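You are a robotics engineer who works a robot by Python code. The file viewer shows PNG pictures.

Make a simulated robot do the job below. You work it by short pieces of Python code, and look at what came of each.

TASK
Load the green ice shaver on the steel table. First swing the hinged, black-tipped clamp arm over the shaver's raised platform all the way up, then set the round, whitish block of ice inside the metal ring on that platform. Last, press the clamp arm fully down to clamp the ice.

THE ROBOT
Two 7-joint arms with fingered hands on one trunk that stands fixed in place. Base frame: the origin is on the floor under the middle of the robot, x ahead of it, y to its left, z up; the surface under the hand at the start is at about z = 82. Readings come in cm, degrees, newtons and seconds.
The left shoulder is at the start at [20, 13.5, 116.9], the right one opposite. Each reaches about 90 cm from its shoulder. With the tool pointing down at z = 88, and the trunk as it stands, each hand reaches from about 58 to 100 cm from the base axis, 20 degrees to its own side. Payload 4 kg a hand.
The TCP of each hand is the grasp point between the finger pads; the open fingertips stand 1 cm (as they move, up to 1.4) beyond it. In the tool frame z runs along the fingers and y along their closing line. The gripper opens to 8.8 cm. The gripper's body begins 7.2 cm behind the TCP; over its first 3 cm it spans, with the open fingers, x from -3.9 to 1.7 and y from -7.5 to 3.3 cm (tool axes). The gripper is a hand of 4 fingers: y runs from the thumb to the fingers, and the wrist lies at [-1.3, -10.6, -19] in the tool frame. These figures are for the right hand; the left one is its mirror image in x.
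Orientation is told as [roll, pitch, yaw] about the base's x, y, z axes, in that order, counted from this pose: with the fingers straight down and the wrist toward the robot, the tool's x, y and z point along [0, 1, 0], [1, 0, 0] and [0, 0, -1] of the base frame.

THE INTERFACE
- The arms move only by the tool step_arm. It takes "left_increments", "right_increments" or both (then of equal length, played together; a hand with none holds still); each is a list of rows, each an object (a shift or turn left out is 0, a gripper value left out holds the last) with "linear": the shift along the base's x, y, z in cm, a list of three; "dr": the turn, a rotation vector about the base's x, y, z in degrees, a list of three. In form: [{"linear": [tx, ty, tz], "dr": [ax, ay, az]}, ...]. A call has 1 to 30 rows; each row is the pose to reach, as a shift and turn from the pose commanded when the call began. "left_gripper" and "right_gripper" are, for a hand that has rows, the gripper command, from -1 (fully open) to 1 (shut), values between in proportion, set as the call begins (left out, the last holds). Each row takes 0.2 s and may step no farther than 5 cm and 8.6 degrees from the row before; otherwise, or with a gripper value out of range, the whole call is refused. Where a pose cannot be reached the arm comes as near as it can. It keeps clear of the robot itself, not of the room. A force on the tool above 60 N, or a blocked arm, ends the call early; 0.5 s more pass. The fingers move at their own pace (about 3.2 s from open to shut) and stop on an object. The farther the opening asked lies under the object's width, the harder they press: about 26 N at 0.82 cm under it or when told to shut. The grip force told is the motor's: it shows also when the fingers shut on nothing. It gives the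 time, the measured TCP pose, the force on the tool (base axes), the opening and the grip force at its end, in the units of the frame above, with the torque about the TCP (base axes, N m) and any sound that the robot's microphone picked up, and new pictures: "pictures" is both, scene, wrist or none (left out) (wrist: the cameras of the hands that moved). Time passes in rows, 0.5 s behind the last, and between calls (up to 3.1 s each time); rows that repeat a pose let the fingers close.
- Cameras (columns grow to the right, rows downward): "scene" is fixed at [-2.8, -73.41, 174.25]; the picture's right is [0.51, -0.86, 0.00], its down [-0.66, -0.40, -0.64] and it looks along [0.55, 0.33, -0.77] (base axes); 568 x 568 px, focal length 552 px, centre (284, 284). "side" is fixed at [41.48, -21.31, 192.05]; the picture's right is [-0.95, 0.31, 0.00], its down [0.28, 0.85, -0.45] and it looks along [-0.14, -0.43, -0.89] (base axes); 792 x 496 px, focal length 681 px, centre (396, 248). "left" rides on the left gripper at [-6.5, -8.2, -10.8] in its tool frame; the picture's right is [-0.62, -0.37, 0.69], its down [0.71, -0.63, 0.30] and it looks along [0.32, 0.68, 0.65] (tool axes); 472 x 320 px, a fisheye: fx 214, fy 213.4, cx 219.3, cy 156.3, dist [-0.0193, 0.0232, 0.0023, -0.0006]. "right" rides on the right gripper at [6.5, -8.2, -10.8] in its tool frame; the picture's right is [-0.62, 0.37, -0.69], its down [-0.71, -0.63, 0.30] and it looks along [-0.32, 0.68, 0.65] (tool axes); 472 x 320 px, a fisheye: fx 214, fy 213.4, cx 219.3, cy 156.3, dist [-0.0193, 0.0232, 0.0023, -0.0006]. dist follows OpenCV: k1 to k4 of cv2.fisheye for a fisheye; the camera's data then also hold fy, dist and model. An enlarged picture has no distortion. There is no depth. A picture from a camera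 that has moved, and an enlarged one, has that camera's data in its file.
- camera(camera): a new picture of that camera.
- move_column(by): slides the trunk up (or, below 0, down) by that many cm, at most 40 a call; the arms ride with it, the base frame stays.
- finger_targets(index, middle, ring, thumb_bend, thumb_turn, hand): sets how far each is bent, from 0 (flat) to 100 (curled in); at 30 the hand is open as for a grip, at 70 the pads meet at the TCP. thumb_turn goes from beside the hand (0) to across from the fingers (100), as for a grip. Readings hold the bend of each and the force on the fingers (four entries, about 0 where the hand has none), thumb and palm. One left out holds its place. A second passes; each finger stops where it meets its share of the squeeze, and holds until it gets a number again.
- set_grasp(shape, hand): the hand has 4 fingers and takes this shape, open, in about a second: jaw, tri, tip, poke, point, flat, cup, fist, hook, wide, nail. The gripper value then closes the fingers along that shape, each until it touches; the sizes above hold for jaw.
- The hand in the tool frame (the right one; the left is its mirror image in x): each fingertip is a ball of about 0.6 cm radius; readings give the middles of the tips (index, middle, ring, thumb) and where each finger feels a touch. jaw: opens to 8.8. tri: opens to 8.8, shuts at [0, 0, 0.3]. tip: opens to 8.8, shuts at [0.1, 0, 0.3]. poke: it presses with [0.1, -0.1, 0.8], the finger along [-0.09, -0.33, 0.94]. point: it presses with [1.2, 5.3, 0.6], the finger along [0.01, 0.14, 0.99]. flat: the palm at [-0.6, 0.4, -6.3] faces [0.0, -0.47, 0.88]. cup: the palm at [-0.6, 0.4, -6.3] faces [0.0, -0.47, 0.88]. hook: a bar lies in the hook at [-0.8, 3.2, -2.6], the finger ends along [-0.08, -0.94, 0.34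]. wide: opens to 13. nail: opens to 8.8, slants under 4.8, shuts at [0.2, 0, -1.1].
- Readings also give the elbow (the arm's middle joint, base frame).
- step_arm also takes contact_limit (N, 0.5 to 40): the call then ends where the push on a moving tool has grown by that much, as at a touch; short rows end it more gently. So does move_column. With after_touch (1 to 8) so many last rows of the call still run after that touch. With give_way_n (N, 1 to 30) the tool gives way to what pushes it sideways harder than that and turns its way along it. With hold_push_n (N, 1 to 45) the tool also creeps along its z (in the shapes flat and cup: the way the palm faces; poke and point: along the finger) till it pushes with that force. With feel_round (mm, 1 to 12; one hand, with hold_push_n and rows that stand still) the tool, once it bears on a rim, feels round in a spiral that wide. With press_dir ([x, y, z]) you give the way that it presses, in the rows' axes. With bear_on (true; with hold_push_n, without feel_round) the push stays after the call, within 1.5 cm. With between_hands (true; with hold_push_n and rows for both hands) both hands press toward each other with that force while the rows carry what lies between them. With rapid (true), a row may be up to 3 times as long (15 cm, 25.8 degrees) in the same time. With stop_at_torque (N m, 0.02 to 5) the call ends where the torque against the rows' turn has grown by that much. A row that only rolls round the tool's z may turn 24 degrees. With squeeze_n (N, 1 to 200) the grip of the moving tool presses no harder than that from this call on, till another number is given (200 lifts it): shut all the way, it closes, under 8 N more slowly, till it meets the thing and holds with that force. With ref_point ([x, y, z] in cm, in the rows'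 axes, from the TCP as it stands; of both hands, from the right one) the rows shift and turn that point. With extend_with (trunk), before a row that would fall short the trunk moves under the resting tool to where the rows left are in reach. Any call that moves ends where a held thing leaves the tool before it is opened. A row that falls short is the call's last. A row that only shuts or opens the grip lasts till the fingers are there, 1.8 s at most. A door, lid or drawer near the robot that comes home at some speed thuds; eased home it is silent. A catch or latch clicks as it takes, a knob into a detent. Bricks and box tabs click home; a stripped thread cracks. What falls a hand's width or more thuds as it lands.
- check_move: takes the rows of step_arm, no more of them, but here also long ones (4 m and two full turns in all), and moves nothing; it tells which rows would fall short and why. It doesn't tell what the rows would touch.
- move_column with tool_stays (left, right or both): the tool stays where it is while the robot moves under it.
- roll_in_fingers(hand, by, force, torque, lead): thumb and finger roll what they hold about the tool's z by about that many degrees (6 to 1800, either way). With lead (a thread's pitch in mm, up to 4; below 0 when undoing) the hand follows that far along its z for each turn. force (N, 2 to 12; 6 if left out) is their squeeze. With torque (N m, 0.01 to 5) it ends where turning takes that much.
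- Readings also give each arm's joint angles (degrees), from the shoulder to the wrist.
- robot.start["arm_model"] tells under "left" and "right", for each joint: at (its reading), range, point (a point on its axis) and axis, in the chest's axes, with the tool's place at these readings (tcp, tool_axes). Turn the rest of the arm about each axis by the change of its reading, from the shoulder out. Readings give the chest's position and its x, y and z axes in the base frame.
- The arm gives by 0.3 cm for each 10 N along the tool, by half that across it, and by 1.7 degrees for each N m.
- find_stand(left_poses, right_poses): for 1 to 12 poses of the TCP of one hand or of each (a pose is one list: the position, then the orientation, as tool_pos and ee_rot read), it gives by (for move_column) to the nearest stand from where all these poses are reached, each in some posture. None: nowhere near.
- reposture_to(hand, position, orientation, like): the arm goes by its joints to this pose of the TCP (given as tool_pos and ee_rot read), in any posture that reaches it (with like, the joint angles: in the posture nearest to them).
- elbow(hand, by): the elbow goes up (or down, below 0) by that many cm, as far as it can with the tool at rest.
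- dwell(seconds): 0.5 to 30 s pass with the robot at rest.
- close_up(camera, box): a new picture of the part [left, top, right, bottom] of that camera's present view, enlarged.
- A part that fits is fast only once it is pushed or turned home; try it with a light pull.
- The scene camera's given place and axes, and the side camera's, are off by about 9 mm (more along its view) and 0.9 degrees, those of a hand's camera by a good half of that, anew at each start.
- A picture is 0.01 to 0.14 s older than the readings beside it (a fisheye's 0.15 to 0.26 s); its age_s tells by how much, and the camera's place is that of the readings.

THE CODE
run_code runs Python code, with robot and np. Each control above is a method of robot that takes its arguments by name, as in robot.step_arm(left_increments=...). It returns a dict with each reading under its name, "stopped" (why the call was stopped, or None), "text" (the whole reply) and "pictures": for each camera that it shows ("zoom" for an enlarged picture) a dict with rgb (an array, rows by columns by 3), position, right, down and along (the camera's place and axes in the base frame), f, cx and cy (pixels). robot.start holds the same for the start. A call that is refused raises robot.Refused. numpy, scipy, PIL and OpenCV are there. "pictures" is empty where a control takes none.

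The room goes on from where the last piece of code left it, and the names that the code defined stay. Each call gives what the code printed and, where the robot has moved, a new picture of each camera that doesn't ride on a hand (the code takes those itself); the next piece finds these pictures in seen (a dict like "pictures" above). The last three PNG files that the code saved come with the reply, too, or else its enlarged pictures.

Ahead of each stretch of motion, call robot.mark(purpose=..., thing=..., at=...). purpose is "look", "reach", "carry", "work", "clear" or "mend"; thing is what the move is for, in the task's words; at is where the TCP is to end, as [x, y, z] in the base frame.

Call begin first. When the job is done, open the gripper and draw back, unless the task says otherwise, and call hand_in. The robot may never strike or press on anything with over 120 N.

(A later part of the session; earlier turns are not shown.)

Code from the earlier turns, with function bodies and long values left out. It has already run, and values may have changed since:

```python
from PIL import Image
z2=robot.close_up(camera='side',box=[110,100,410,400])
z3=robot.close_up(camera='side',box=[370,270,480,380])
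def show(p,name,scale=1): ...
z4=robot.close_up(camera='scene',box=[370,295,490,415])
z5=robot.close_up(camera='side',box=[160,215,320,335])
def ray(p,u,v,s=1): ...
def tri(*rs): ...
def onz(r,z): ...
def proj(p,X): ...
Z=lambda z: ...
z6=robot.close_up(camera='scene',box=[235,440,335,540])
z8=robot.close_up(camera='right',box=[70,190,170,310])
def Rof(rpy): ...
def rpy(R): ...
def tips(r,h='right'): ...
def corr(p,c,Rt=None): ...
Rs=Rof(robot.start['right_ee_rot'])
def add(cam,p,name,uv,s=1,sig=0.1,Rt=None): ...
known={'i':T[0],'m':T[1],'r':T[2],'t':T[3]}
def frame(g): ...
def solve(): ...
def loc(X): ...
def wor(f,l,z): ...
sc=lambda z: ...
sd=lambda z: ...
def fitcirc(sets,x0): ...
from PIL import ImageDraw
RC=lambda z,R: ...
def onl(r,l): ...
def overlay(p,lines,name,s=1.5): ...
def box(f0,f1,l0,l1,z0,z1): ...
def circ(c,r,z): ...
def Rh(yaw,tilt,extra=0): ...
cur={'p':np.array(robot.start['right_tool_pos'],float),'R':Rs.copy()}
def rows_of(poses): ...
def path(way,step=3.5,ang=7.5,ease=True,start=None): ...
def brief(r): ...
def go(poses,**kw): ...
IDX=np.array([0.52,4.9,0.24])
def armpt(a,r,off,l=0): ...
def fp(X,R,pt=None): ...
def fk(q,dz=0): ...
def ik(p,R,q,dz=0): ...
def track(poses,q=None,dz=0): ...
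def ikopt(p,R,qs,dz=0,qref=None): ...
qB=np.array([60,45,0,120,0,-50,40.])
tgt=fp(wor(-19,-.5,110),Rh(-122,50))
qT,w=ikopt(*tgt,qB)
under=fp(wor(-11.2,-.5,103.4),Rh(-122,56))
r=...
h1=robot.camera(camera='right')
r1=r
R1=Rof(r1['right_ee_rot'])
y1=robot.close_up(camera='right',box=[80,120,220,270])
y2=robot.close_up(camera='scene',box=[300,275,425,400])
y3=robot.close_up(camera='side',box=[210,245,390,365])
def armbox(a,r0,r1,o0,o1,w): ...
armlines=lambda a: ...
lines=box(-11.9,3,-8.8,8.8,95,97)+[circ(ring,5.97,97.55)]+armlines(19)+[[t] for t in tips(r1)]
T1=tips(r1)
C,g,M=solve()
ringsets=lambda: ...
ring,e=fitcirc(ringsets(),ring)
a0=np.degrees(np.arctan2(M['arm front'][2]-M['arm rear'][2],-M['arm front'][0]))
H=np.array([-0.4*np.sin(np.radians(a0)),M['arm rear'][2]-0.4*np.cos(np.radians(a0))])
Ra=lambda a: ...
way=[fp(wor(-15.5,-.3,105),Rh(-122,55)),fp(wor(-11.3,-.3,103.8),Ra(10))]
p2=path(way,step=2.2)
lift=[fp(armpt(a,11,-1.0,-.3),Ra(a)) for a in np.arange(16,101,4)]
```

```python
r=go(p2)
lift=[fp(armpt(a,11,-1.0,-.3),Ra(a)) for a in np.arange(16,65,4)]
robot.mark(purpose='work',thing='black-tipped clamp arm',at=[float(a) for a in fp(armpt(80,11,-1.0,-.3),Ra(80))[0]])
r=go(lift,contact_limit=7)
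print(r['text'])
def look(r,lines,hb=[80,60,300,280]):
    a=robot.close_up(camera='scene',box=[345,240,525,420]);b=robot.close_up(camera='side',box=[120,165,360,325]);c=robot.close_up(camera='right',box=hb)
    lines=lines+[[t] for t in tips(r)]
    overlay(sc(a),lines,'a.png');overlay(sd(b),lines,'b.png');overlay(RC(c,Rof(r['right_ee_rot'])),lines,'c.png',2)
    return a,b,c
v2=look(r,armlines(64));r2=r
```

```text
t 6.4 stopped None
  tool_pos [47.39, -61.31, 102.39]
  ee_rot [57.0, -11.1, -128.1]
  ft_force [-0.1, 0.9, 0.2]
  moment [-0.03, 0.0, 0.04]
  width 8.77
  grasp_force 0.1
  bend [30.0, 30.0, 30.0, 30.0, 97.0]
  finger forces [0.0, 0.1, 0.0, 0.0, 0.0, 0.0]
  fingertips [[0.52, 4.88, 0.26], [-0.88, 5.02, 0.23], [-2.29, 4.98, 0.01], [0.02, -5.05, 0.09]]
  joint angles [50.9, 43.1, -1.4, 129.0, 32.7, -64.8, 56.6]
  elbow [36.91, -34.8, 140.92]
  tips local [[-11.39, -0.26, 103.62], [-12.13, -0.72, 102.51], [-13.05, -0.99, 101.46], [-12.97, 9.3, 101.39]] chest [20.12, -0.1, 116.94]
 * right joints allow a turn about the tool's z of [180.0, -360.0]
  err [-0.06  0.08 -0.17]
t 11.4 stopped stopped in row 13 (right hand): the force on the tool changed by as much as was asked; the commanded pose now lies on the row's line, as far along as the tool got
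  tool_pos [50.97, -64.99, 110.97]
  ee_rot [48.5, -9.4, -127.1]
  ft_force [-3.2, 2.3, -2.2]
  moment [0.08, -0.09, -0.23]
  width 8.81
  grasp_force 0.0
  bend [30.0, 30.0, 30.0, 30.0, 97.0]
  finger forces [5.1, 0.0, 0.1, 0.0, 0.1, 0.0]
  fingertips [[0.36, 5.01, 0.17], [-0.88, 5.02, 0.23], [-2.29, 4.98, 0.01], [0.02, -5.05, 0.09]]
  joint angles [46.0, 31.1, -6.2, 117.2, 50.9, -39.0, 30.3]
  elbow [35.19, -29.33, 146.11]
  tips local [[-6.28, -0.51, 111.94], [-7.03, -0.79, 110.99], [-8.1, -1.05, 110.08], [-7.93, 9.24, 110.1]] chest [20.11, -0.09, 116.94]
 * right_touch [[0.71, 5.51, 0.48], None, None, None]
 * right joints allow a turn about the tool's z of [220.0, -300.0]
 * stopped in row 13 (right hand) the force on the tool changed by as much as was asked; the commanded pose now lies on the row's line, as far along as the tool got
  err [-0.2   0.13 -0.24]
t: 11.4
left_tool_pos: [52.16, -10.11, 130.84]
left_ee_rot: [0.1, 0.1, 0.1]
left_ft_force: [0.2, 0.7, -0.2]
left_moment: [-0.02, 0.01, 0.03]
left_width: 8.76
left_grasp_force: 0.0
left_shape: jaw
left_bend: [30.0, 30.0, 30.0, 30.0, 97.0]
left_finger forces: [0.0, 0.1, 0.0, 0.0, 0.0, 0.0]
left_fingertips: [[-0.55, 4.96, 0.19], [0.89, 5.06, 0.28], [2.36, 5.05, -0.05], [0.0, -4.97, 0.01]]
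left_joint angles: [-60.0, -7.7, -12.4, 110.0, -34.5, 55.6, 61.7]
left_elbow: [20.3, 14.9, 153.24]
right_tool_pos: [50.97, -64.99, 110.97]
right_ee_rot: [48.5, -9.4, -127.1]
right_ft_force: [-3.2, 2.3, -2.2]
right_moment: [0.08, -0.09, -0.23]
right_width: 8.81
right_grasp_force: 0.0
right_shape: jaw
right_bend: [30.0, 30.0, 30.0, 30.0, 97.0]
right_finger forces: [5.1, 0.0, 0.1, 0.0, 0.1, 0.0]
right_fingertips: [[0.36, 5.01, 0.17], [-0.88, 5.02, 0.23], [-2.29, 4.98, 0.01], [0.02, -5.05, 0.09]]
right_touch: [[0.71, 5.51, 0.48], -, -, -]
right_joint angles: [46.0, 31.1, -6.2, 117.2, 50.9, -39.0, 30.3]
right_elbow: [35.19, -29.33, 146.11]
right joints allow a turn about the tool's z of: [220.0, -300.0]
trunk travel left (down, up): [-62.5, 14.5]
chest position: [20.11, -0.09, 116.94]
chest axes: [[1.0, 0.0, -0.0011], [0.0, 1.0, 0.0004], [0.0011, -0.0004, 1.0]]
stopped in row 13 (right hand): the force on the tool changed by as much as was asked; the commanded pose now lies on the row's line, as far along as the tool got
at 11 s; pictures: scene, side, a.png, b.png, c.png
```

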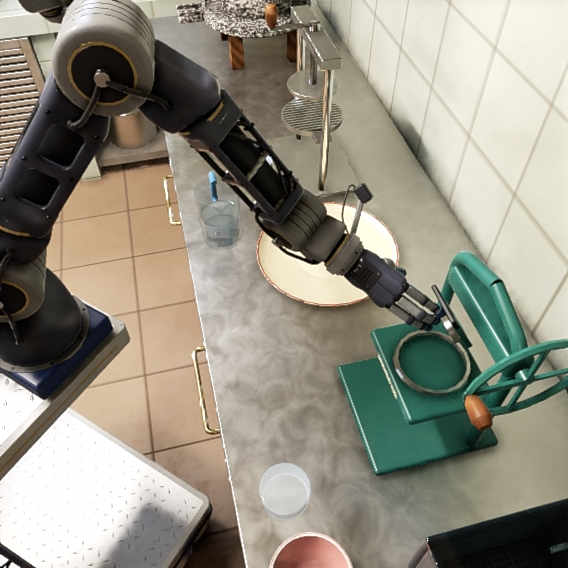

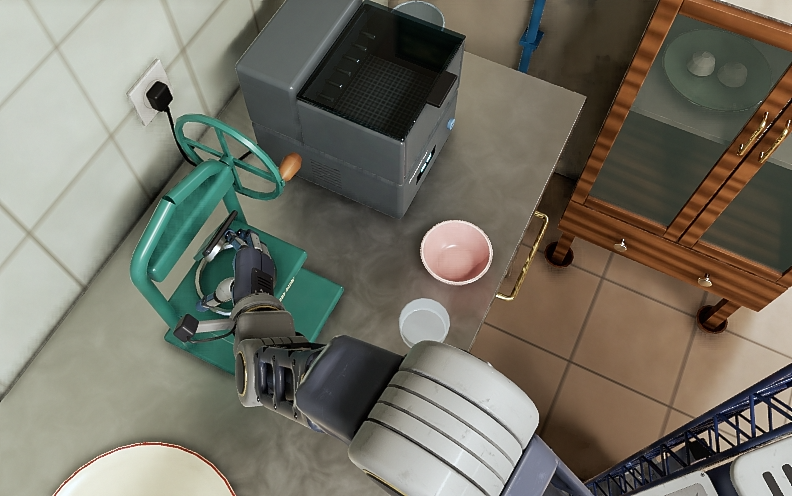

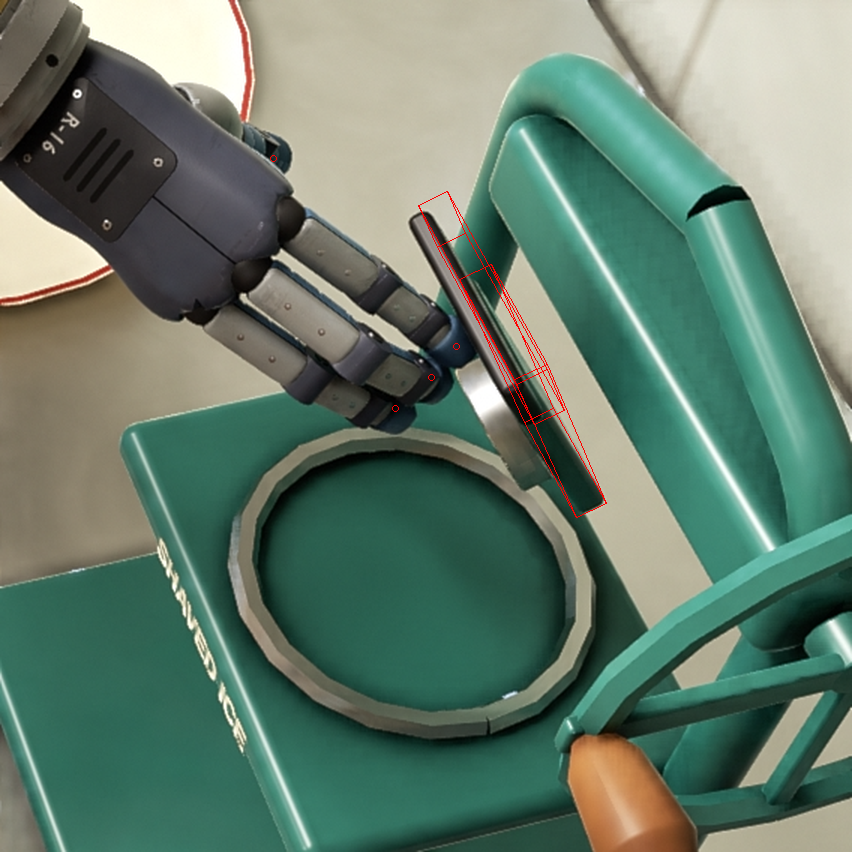

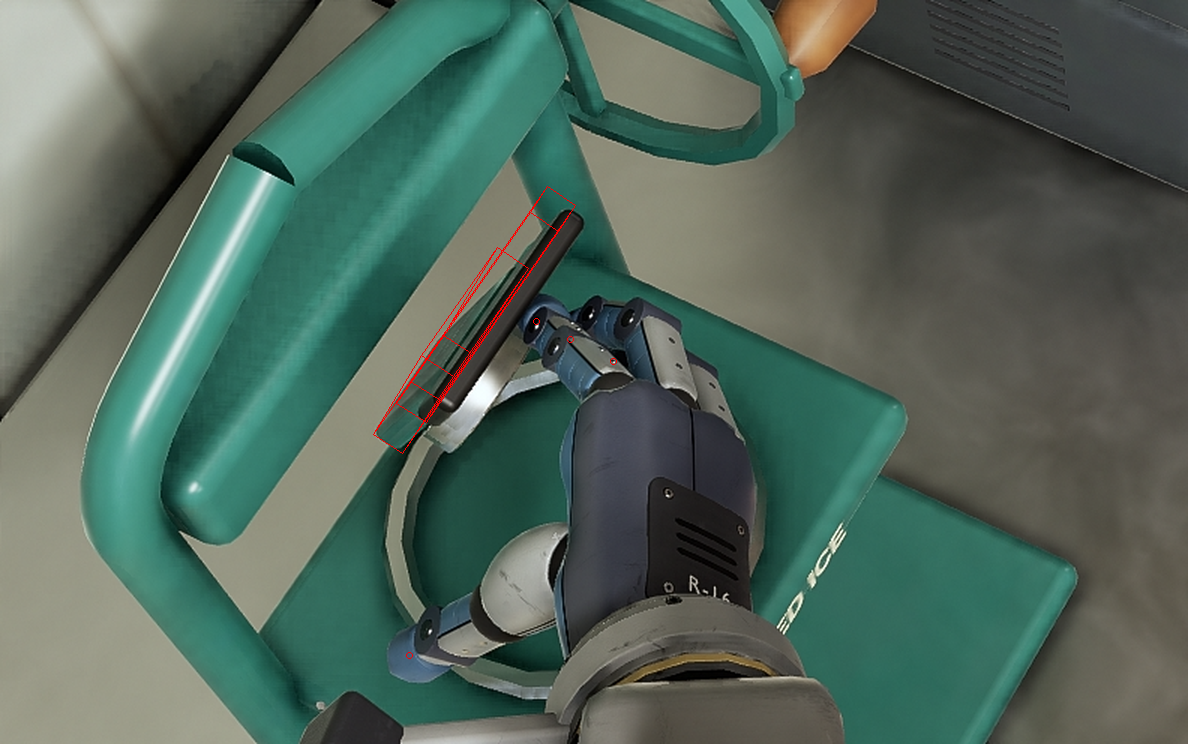

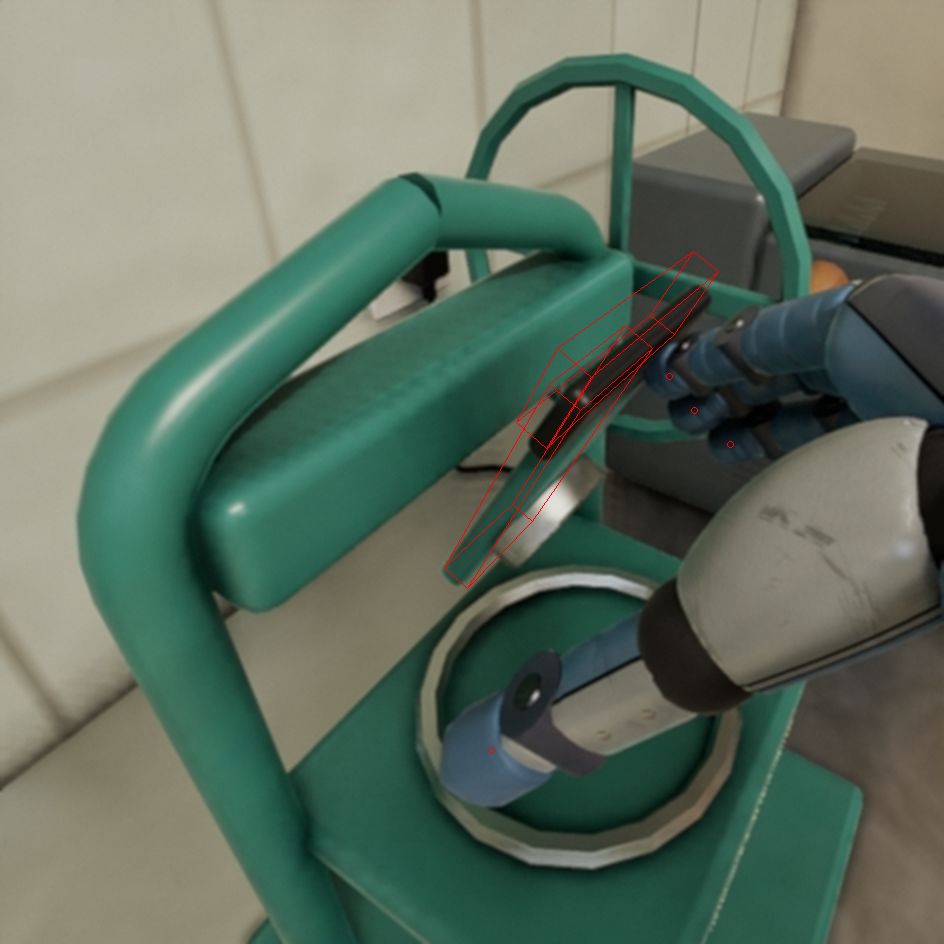

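```python
def mp(a,b,c,v,r):
    rs=[]
    if a:rs.append(ray(sc(v[0]),*a,1.5))
    if b:rs.append(ray(sd(v[1]),*b,1.5))
    if c:rs.append(ray(RC(v[2],Rof(r['right_ee_rot'])),*c,2))
    X,e=tri(*rs);return loc(X),e
for n,a,b,c in [('tipL',(421,216),(449,406),(578,396)),('tipR',(521,415),(573,215),(705,291)),('rearL',None,(388,445),(451,578))]:
    X,e=mp(a,b,c,v2,r2);print(n,X,e,np.degrees(np.arctan2(X[2]-H[1],H[0]-X[0])),np.hypot(X[2]-H[1],H[0]-X[0]))
b0=robot.close_up(camera='scene',box=[405,260,505,360])
r=go([fp(armpt(a,11,-1.0,-.3),Ra(a)) for a in (63.5,64.2,65,65.8,66.6,67.4,68.2,69)],contact_limit=4)
b1=robot.close_up(camera='scene',box=[405,260,505,360])
Image.fromarray(np.hstack([Z(b0)['rgb'],Z(b1)['rgb'],np.clip(np.abs(Z(b0)['rgb'].astype(int)-Z(b1)['rgb'])*3,0,255)]).astype(np.uint8)).save('a.png')
```

```text
tipL [ -6.04   3.4  113.35] [0.06, 0.21, 0.16] 60.683153677360686 12.076049853251924
tipR [ -5.84  -3.7  112.94] [0.2, 0.15, 0.19] 60.551485021793304 11.617737027499988
rearL [  0.     1.98 102.76] [0.08, 0.08] -153.66667307394135 0.14598033265167656
t 12.6 stopped stopped in row 3 (right hand): the force on the tool changed by as much as was asked; the commanded pose now lies on the row's line, as far along as the tool got
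  tool_pos [50.77, -64.79, 110.83]
  ee_rot [48.6, -9.6, -126.9]
  ft_force [-4.6, 1.8, -3.0]
  moment [0.09, -0.11, -0.29]
  width 8.56
  grasp_force 0.0
  bend [32.0, 30.0, 30.0, 30.0, 97.0]
  finger forces [5.8, 0.1, 0.0, 0.0, 0.1, 0.0]
  fingertips [[0.64, 4.79, 0.21], [-0.88, 5.02, 0.23], [-2.29, 4.98, 0.01], [0.02, -5.05, 0.09]]
  joint angles [46.3, 30.9, -6.1, 117.8, 49.7, -39.2, 31.3]
  elbow [34.62, -29.37, 146.08]
  tips local [[-6.37, -0.23, 111.97], [-7.29, -0.79, 110.87], [-8.36, -1.05, 109.96], [-8.23, 9.24, 109.94]] chest [20.1, -0.1, 116.94]
 * right_touch [[0.9, 5.3, 0.58], None, None, None]
 * right joints allow a turn about the tool's z of [220.0, -300.0]
 * stopped in row 3 (right hand) the force on the tool changed by as much as was asked; the commanded pose now lies on the row's line, as far along as the tool got
  err [-0.99  0.92 -0.86]
at 13 s; pictures: scene, side, a.png
```

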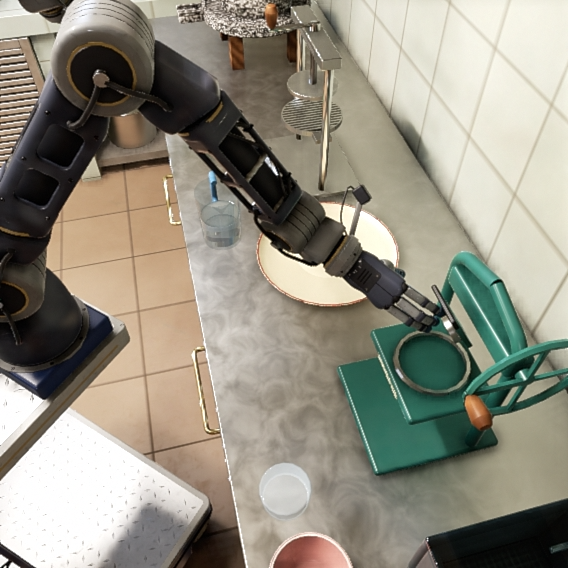

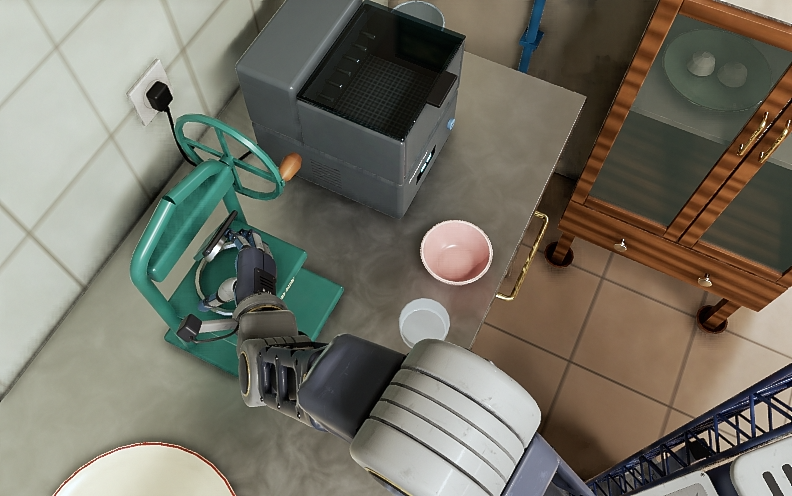

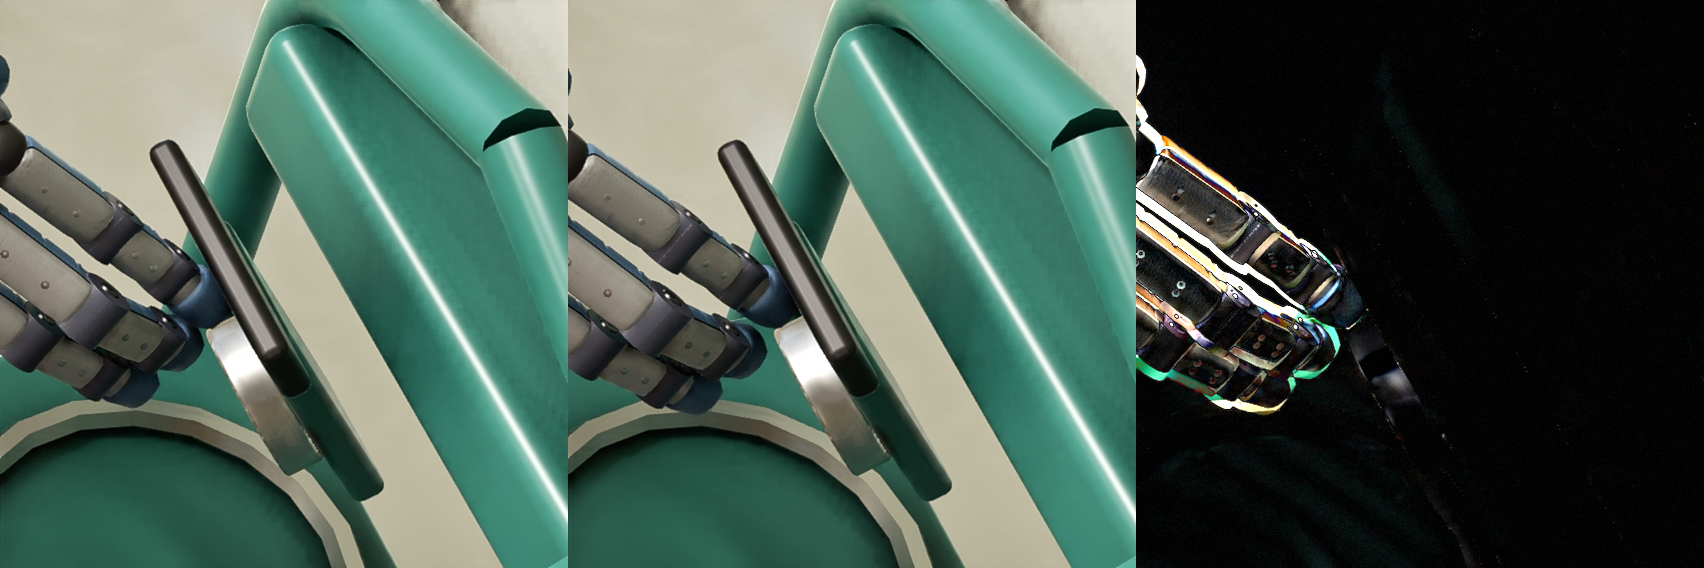

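```python
HC1=corr(h1['pictures']['right'],C['right'],R1)
im=Image.fromarray(h1['pictures']['right']['rgb'].astype(np.uint8)).crop((270,230,340,300)).resize((840,840),Image.BICUBIC)
top,e=fitcirc([(sc(z6),1,[(280,129),(328,135),(372,156),(408,192),(430,237),(232,138),(186,166),(153,208),(139,258)]),(sd(z3),1,[(385,127),(422,131),(460,147),(489,174),(506,210),(345,135),(312,156),(288,186),(279,222)]),(RC(z8,Rs),1.5,[(499,150),(486,112),(450,91),(490,185),(462,217)])],[22,-60,86,3.8])
print('ice top',top,e)
bot,e=fitcirc([(sc(z6),1,[(295,460),(248,457),(203,433),(170,397),(342,449),(385,421),(413,380)]),(sd(z3),1,[(397,368),(360,365),(325,347),(298,320),(435,361),(466,341),(490,310)]),(RC(z8,Rs),1.5,[(341,180),(348,143),(355,215)])],[22,-60,82,3.8])
print('ice bot',bot,e)
d=ImageDraw.Draw(im)
for c in (top,bot):
    d.line([tuple(a) for a in (proj(HC1,np.array(circ(c,c[3],c[2])))-[270,230])*12],fill='red')
im.save('a.png')
bowl,e=fitcirc([(sd(z2),1,[(661,252),(721,198),(781,252),(720,305),(764,290),(678,290)]),(RC(z8,Rs),1,[(322,190),(372,250),(262,368),(214,305),(340,322),(250,222)]),(sc(z6),1,[(420,524),(500,535),(340,541)])],[16,-68,88,5.7]);print(bowl)
G=np.array([-0.35,0,0.15]);Rpick=Rh(-135,32,-35);Rplace=Rh(-135,32)
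ice=np.array([top[0],top[1],85.0])
way=[fp(wor(-11,-.3,110.5),Rh(-123,47)),fp(ice+[2,2.5,17],Rh(-133,35,-25),G),fp(ice+[0,1,7.5],Rpick,G)]
p3=path(way,step=3.2,ang=6);print(len(p3))
rest=[fp(ice,Rpick,G),fp(ice+[0,0,8],Rpick,G),fp(wor(-20,0,102),Rplace,G),fp(wor(-4.4,0,101),Rplace,G),fp(wor(-4.4,0,99.5),Rplace,G)]
print(robot.check_move(right_increments=rows_of(p3+rest))['text'])
q=np.array(r['right_joint angles'])
for p,R in p3[::3]+rest:
    q,e=ikopt(p,R,q);print(p.round(1),q.round(),fk(q)[2][3].round())
```

```text
ice top [ 23.47 -58.02  86.14   4.22] 0.07816199791692036
ice bot [ 23.48 -58.04  82.73   4.04] 0.15308649842196154
[ 14.17 -67.96  87.11   6.19]
14
every row is in reach
right fingertips at the last pose, as now bent (base frame): [[47.5, -74.2, 100.2], [46.4, -73.5, 99.3], [45.5, -72.5, 98.8], [53.8, -66.7, 99.9]]
[ 49.6 -63.4 110.4] [ 50.  30.  -1. 121.  50. -42.  30.] [ 33. -30. 146.]
[ 41.9 -59.2 108. ] [ 52.  25.  -1. 133.  54. -44.  33.] [ 31. -28. 148.]
[ 31.9 -56.7 105.7] [ 59.  23.  -2. 142.  57. -44.  36.] [ 29. -29. 149.]
[ 25.5 -55.7 102.2] [ 64.  27.  -3. 142.  63. -43.  36.] [ 28. -31. 147.]
[ 23.6 -56.9  94.2] [ 65.  42.  -4. 135.  67. -44.  43.] [ 31. -38. 141.]
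[ 23.5 -58.2  85.3] [ 66.  58.  -4. 126.  62. -46.  53.] [ 33. -43. 133.]
[ 23.5 -58.2  93.3] [ 66.  44.  -4. 131.  70. -43.  41.] [ 31. -39. 140.]
[ 39.1 -59.2 102.3] [ 57.  30.  -2. 130.  60. -34.  23.] [ 31. -31. 146.]
[ 50.1 -70.3 101.3] [ 55.  46.   1.  96.  91. -32. -11.] [ 36. -37. 140.]
[ 50.1 -70.3  99.8] [ 54.  47.   0.  96.  89. -32.  -8.] [ 37. -37. 139.]
at 13 s; pictures: scene, side, a.png
```

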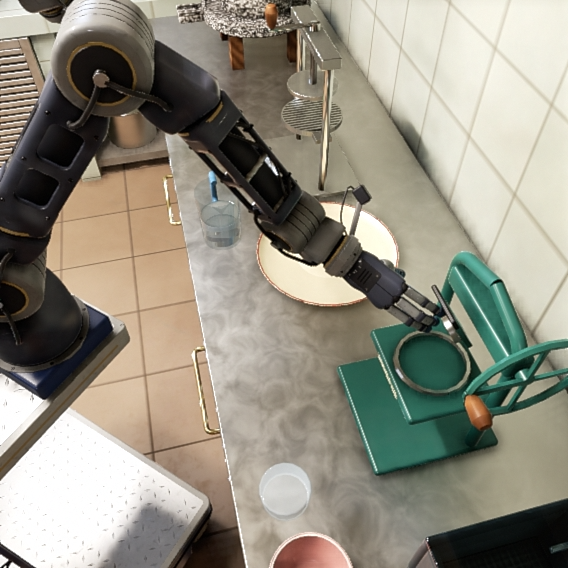

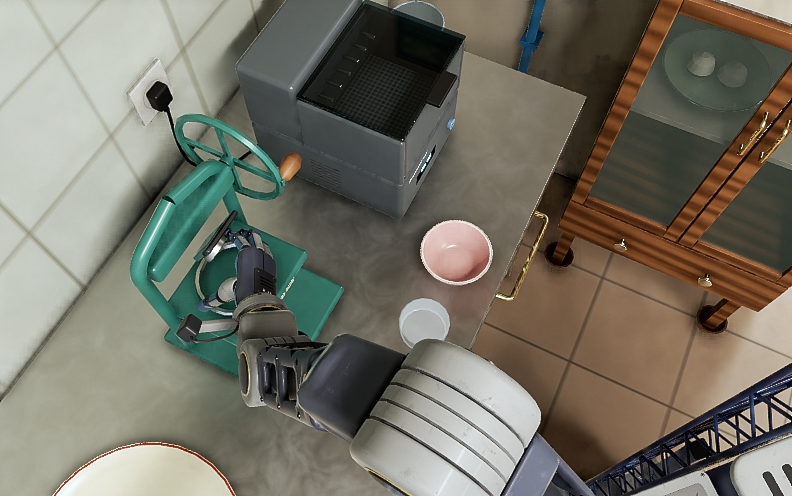

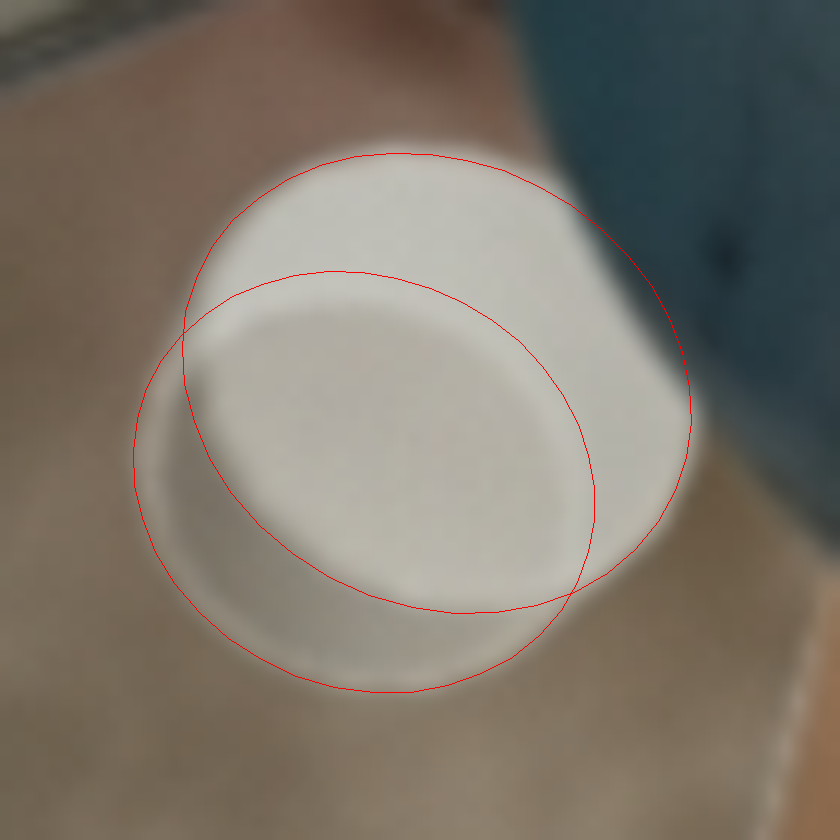

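```python
robot.mark(purpose='reach',thing='block of ice',at=[float(a) for a in fp(ice,Rpick,G)[0]])
r=go(p3)
r=robot.set_grasp(shape='wide',hand='right');brief(r);r3=r;R3=Rof(r['right_ee_rot'])
h3=robot.camera(camera='right');HC3=corr(h3['pictures']['right'],C['right'],R3)
lines=[circ(top,top[3],top[2]),circ(bot,bot[3],bot[2]),circ(bowl,bowl[3],bowl[2])]+[[t] for t in tips(r)]
overlay(HC3,lines,'a.png',2.5)
b2=robot.close_up(camera='scene',box=[405,260,505,360])
Image.fromarray(np.hstack([Z(b2)['rgb'],np.clip(np.abs(Z(b2)['rgb'].astype(int)-Z(b1)['rgb'])*3,0,255)]).astype(np.uint8)).save('b.png')
```

```text
t 15.9 stopped None
  tool_pos [23.84, -57.22, 92.86]
  ee_rot [32.2, -0.3, -168.7]
  ft_force [0.4, 0.7, 0.2]
  moment [0.0, -0.02, 0.02]
  width 8.58
  grasp_force 0.0
  bend [31.0, 30.0, 30.0, 30.0, 97.0]
  finger forces [0.1, 0.0, 0.0, 0.0, 0.0, 0.1]
  fingertips [[0.45, 4.9, 0.21], [-0.88, 5.02, 0.23], [-2.29, 4.98, 0.01], [0.02, -5.05, 0.09]]
  joint angles [58.0, 45.1, -11.9, 133.2, 66.1, -39.0, 47.9]
  elbow [34.21, -37.57, 139.64]
  tips local [[-34.3, -13.75, 92.95], [-35.3, -13.23, 92.22], [-36.37, -12.47, 91.66], [-29.14, -5.23, 92.77]] chest [20.1, -0.1, 116.95]
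 * right joints allow a turn about the tool's z of [120.0, -360.0]
  err [0.33 0.01 0.05]
t 16.8 stopped None
  tool_pos [23.79, -57.23, 92.9]
  ee_rot [32.2, -0.3, -168.7]
  ft_force [-0.6, -0.1, 0.2]
  moment [-0.03, 0.03, -0.01]
  width 12.81
  grasp_force 0.1
  bend [14.0, 16.0, 16.0, 0.0, 100.0]
  finger forces [0.0, 0.1, 0.1, 0.0, 0.0, 0.0]
  fingertips [[0.51, 6.84, -1.18], [-0.85, 6.99, -1.04], [-2.31, 6.58, -1.09], [-0.09, -6.94, -1.21]]
  joint angles [58.0, 45.0, -11.9, 133.3, 65.9, -39.0, 48.0]
  elbow [34.41, -37.66, 139.8]
  tips local [[-35.97, -15.01, 94.21], [-36.96, -14.55, 93.36], [-37.78, -13.51, 92.63], [-28.77, -3.26, 93.84]] chest [20.11, -0.11, 116.95]
at 17 s; pictures: scene, side, a.png, b.png
```

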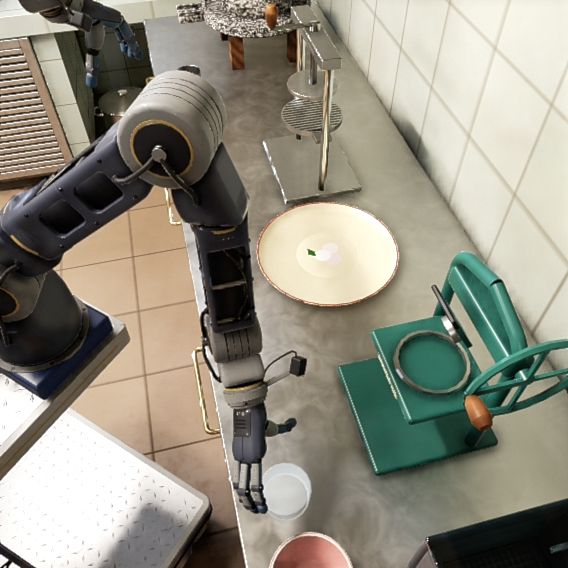

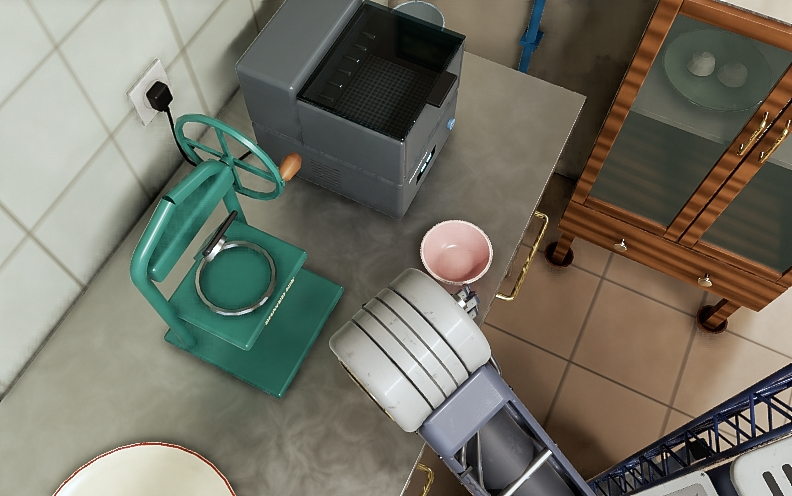

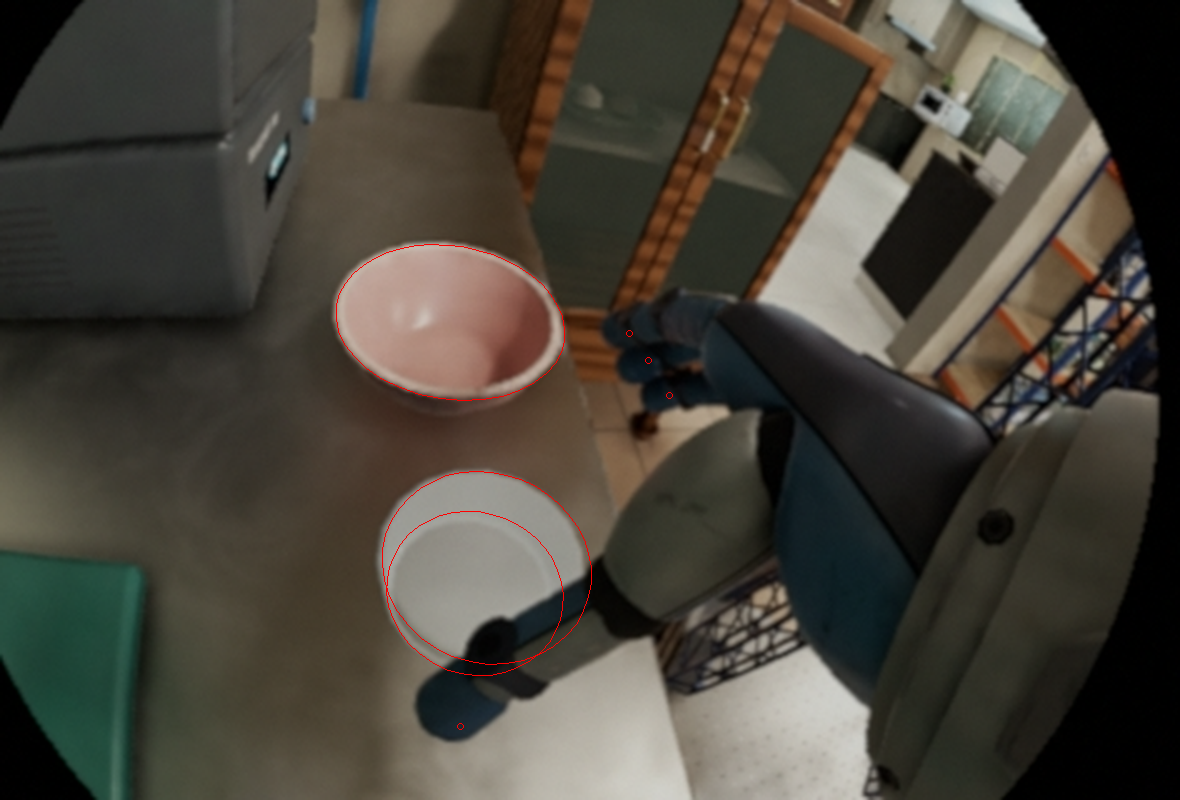

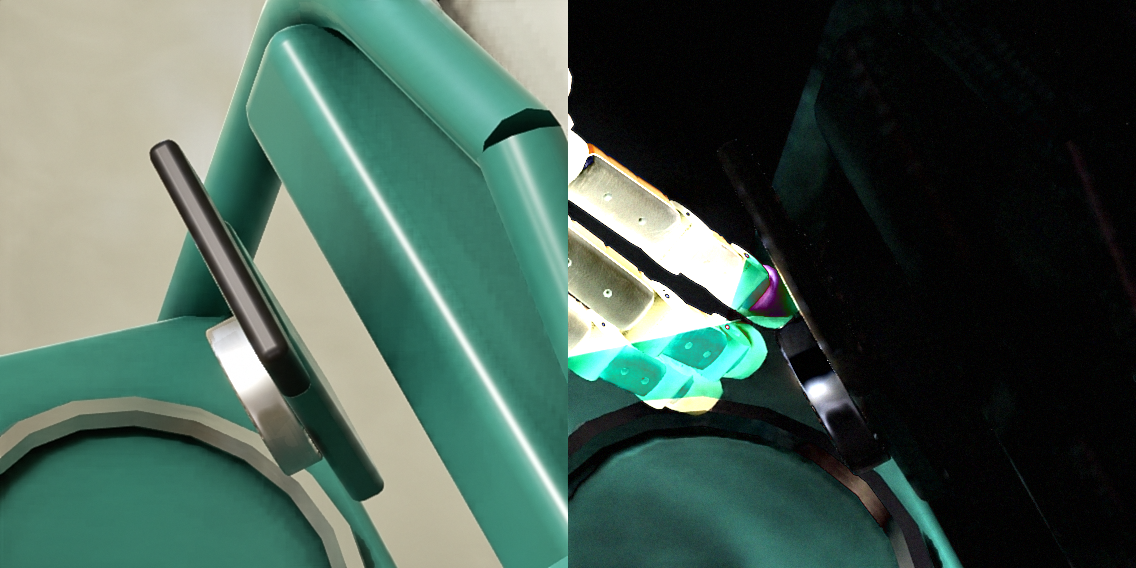

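```python
ice=np.array([23.47,-58.15,84.9]);G=np.array([-0.35,0,0.05])
r=go(path([fp(ice,Rpick,G)],step=1.7),right_gripper=-0.62);r4=r;R4=Rof(r['right_ee_rot'])
h4=robot.camera(camera='right');HC4=corr(h4['pictures']['right'],C['right'],R4)
lines=[circ(top,top[3],top[2]),circ(bot,bot[3],bot[2])]+[[t] for t in tips(r)]
overlay(HC4,lines,'a.png',2.5);print(tips(r)-ice)
overlay(sc(robot.close_up(camera='scene',box=[225,425,345,545])),lines,'b.png')
```

```text
t 18.5 stopped None
  tool_pos [23.7, -58.39, 85.32]
  ee_rot [32.2, -0.3, -168.7]
  ft_force [-0.4, 0.3, 0.4]
  moment [-0.01, -0.01, 0.01]
  width 10.39
  grasp_force 0.0
  bend [25.0, 25.0, 23.0, 2.0, 98.0]
  finger forces [0.1, 0.0, 0.0, 0.1, 0.1, 0.0]
  fingertips [[0.52, 5.73, -0.3], [-0.9, 5.72, -0.24], [-2.22, 5.86, -0.55], [0.03, -5.92, -0.34]]
  joint angles [61.1, 58.6, -9.0, 126.1, 60.2, -42.7, 56.5]
  elbow [35.4, -42.5, 132.56]
  tips local [[-34.21, -15.24, 85.88], [-35.18, -14.59, 85.07], [-36.32, -14.0, 84.63], [-28.11, -5.31, 85.59]] chest [20.11, -0.11, 116.9]
 * right joints allow a turn about the tool's z of [130.0, -360.0]
  err [0.18 0.03 0.19]
[[-5.33 -1.64  0.98]
 [-5.55 -0.49  0.17]
 [-5.95  0.74 -0.27]
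 [ 6.01  1.07  0.69]]
at 18 s; pictures: scene, side, a.png, b.png
```

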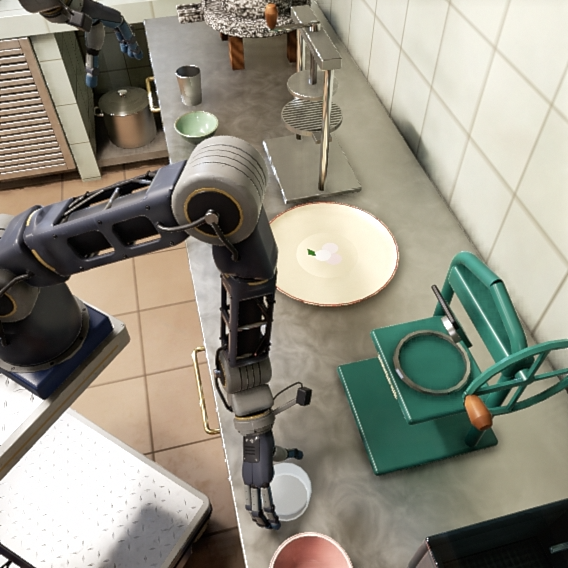

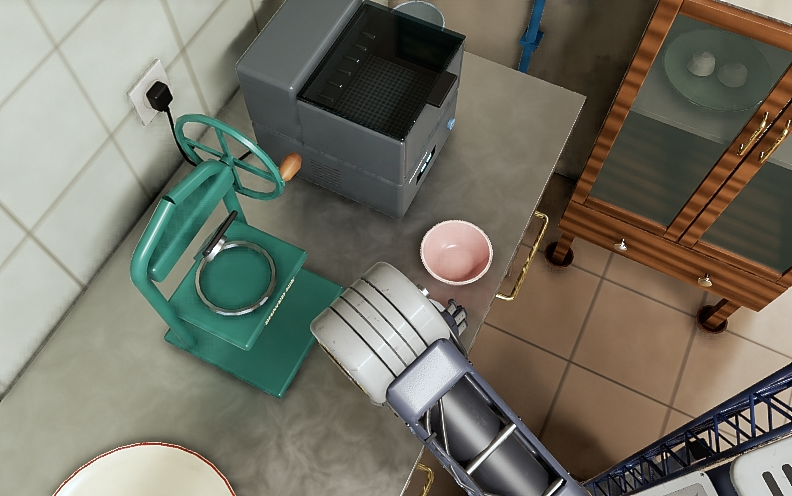

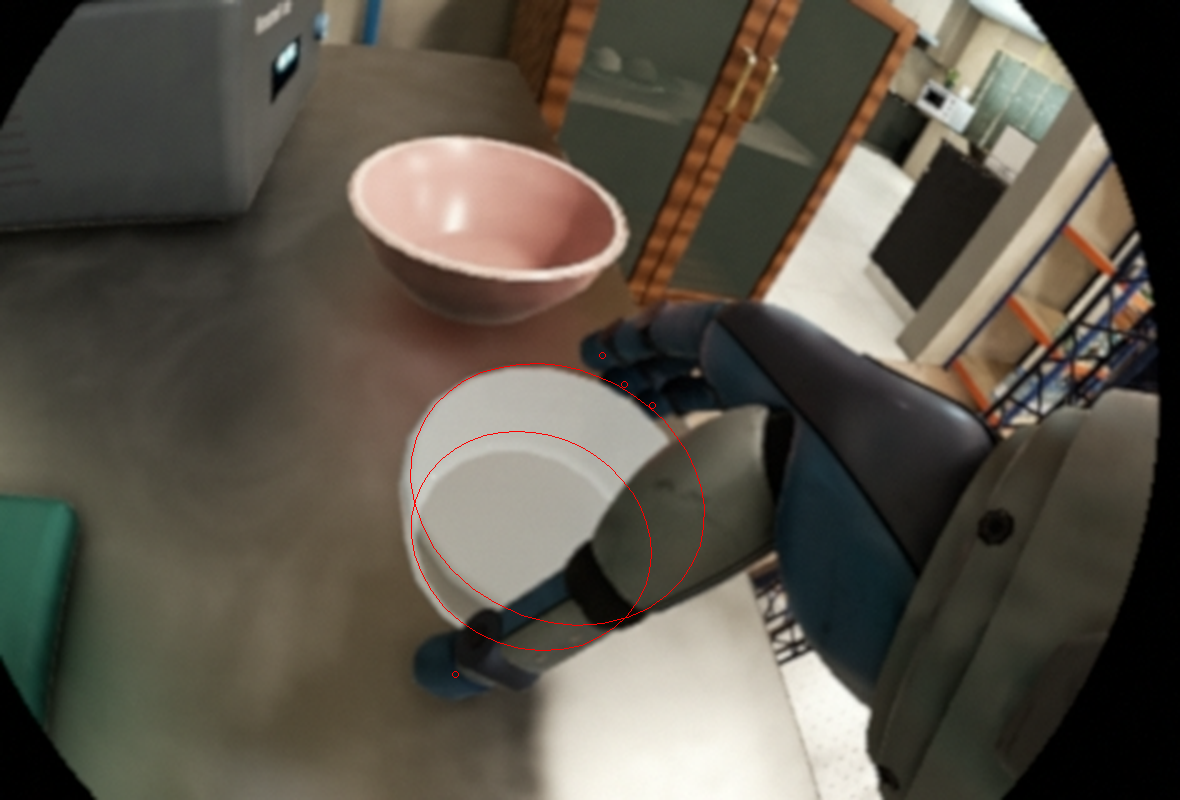

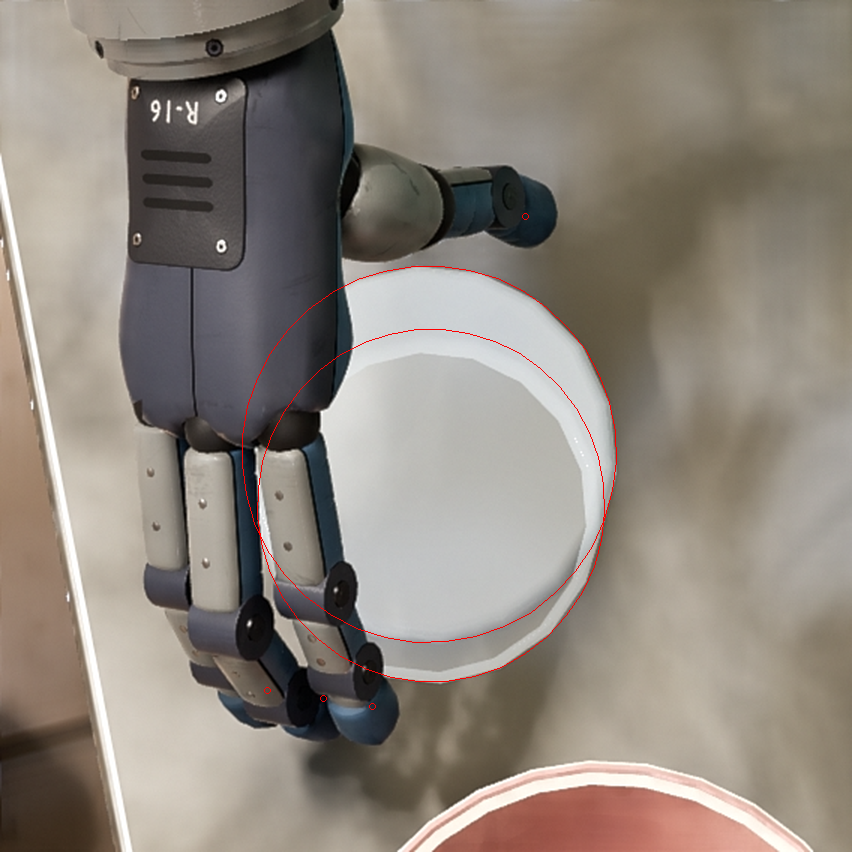

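```python
pg=(cur['p']+np.array([-0.15,0,-0.38]),Rpick)
r=go([pg]*5,right_gripper=1,squeeze_n=16);r5=r;R5=Rof(r['right_ee_rot']);print(tips(r)-ice)
h5=robot.camera(camera='right');HC5=corr(h5['pictures']['right'],C['right'],R5)
lines=[circ(top,top[3],top[2]),circ(bot,bot[3],bot[2])]+[[t] for t in tips(r)]
overlay(HC5,lines,'a.png',2.5)
overlay(sc(robot.close_up(camera='scene',box=[225,425,345,545])),lines,'b.png')
```

```text
t 19.9 stopped None
  tool_pos [23.52, -58.36, 84.91]
  ee_rot [32.2, -0.3, -168.6]
  ft_force [0.8, 0.2, 0.2]
  moment [0.04, -0.02, -0.03]
  width 8.1
  grasp_force 16.3
  bend [33.0, 35.0, 36.0, 35.0, 97.0]
  finger forces [2.4, 2.9, 0.1, 0.0, 5.8, 0.0]
  fingertips [[0.48, 4.84, 0.16], [-0.89, 4.56, 0.35], [-2.29, 4.31, 0.01], [0.04, -4.84, 0.17]]
  joint angles [61.3, 59.3, -9.0, 125.8, 59.7, -42.8, 57.0]
  elbow [35.52, -42.69, 132.13]
  tips local [[-33.68, -14.73, 85.06], [-34.41, -13.92, 84.16], [-35.41, -12.95, 83.7], [-28.63, -6.46, 84.76]] chest [20.11, -0.11, 116.9]
 * left_mean force [-0.3, 0.27, -0.1]
 * right_mean force [-0.07, 0.15, 0.28]
 * right_touch [[0.47, 4.28, -0.59], [-0.9, 4.11, 0.31], None, [-0.01, -4.19, -1.04]]
 * right joints allow a turn about the tool's z of [130.0, -360.0]
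  err [0.15 0.06 0.16]
[[-4.6  -1.65  0.16]
 [-4.54 -0.56 -0.74]
 [-4.56  0.83 -1.2 ]
 [ 4.82  0.62 -0.14]]
at 20 s; pictures: scene, side, a.png, b.png
```

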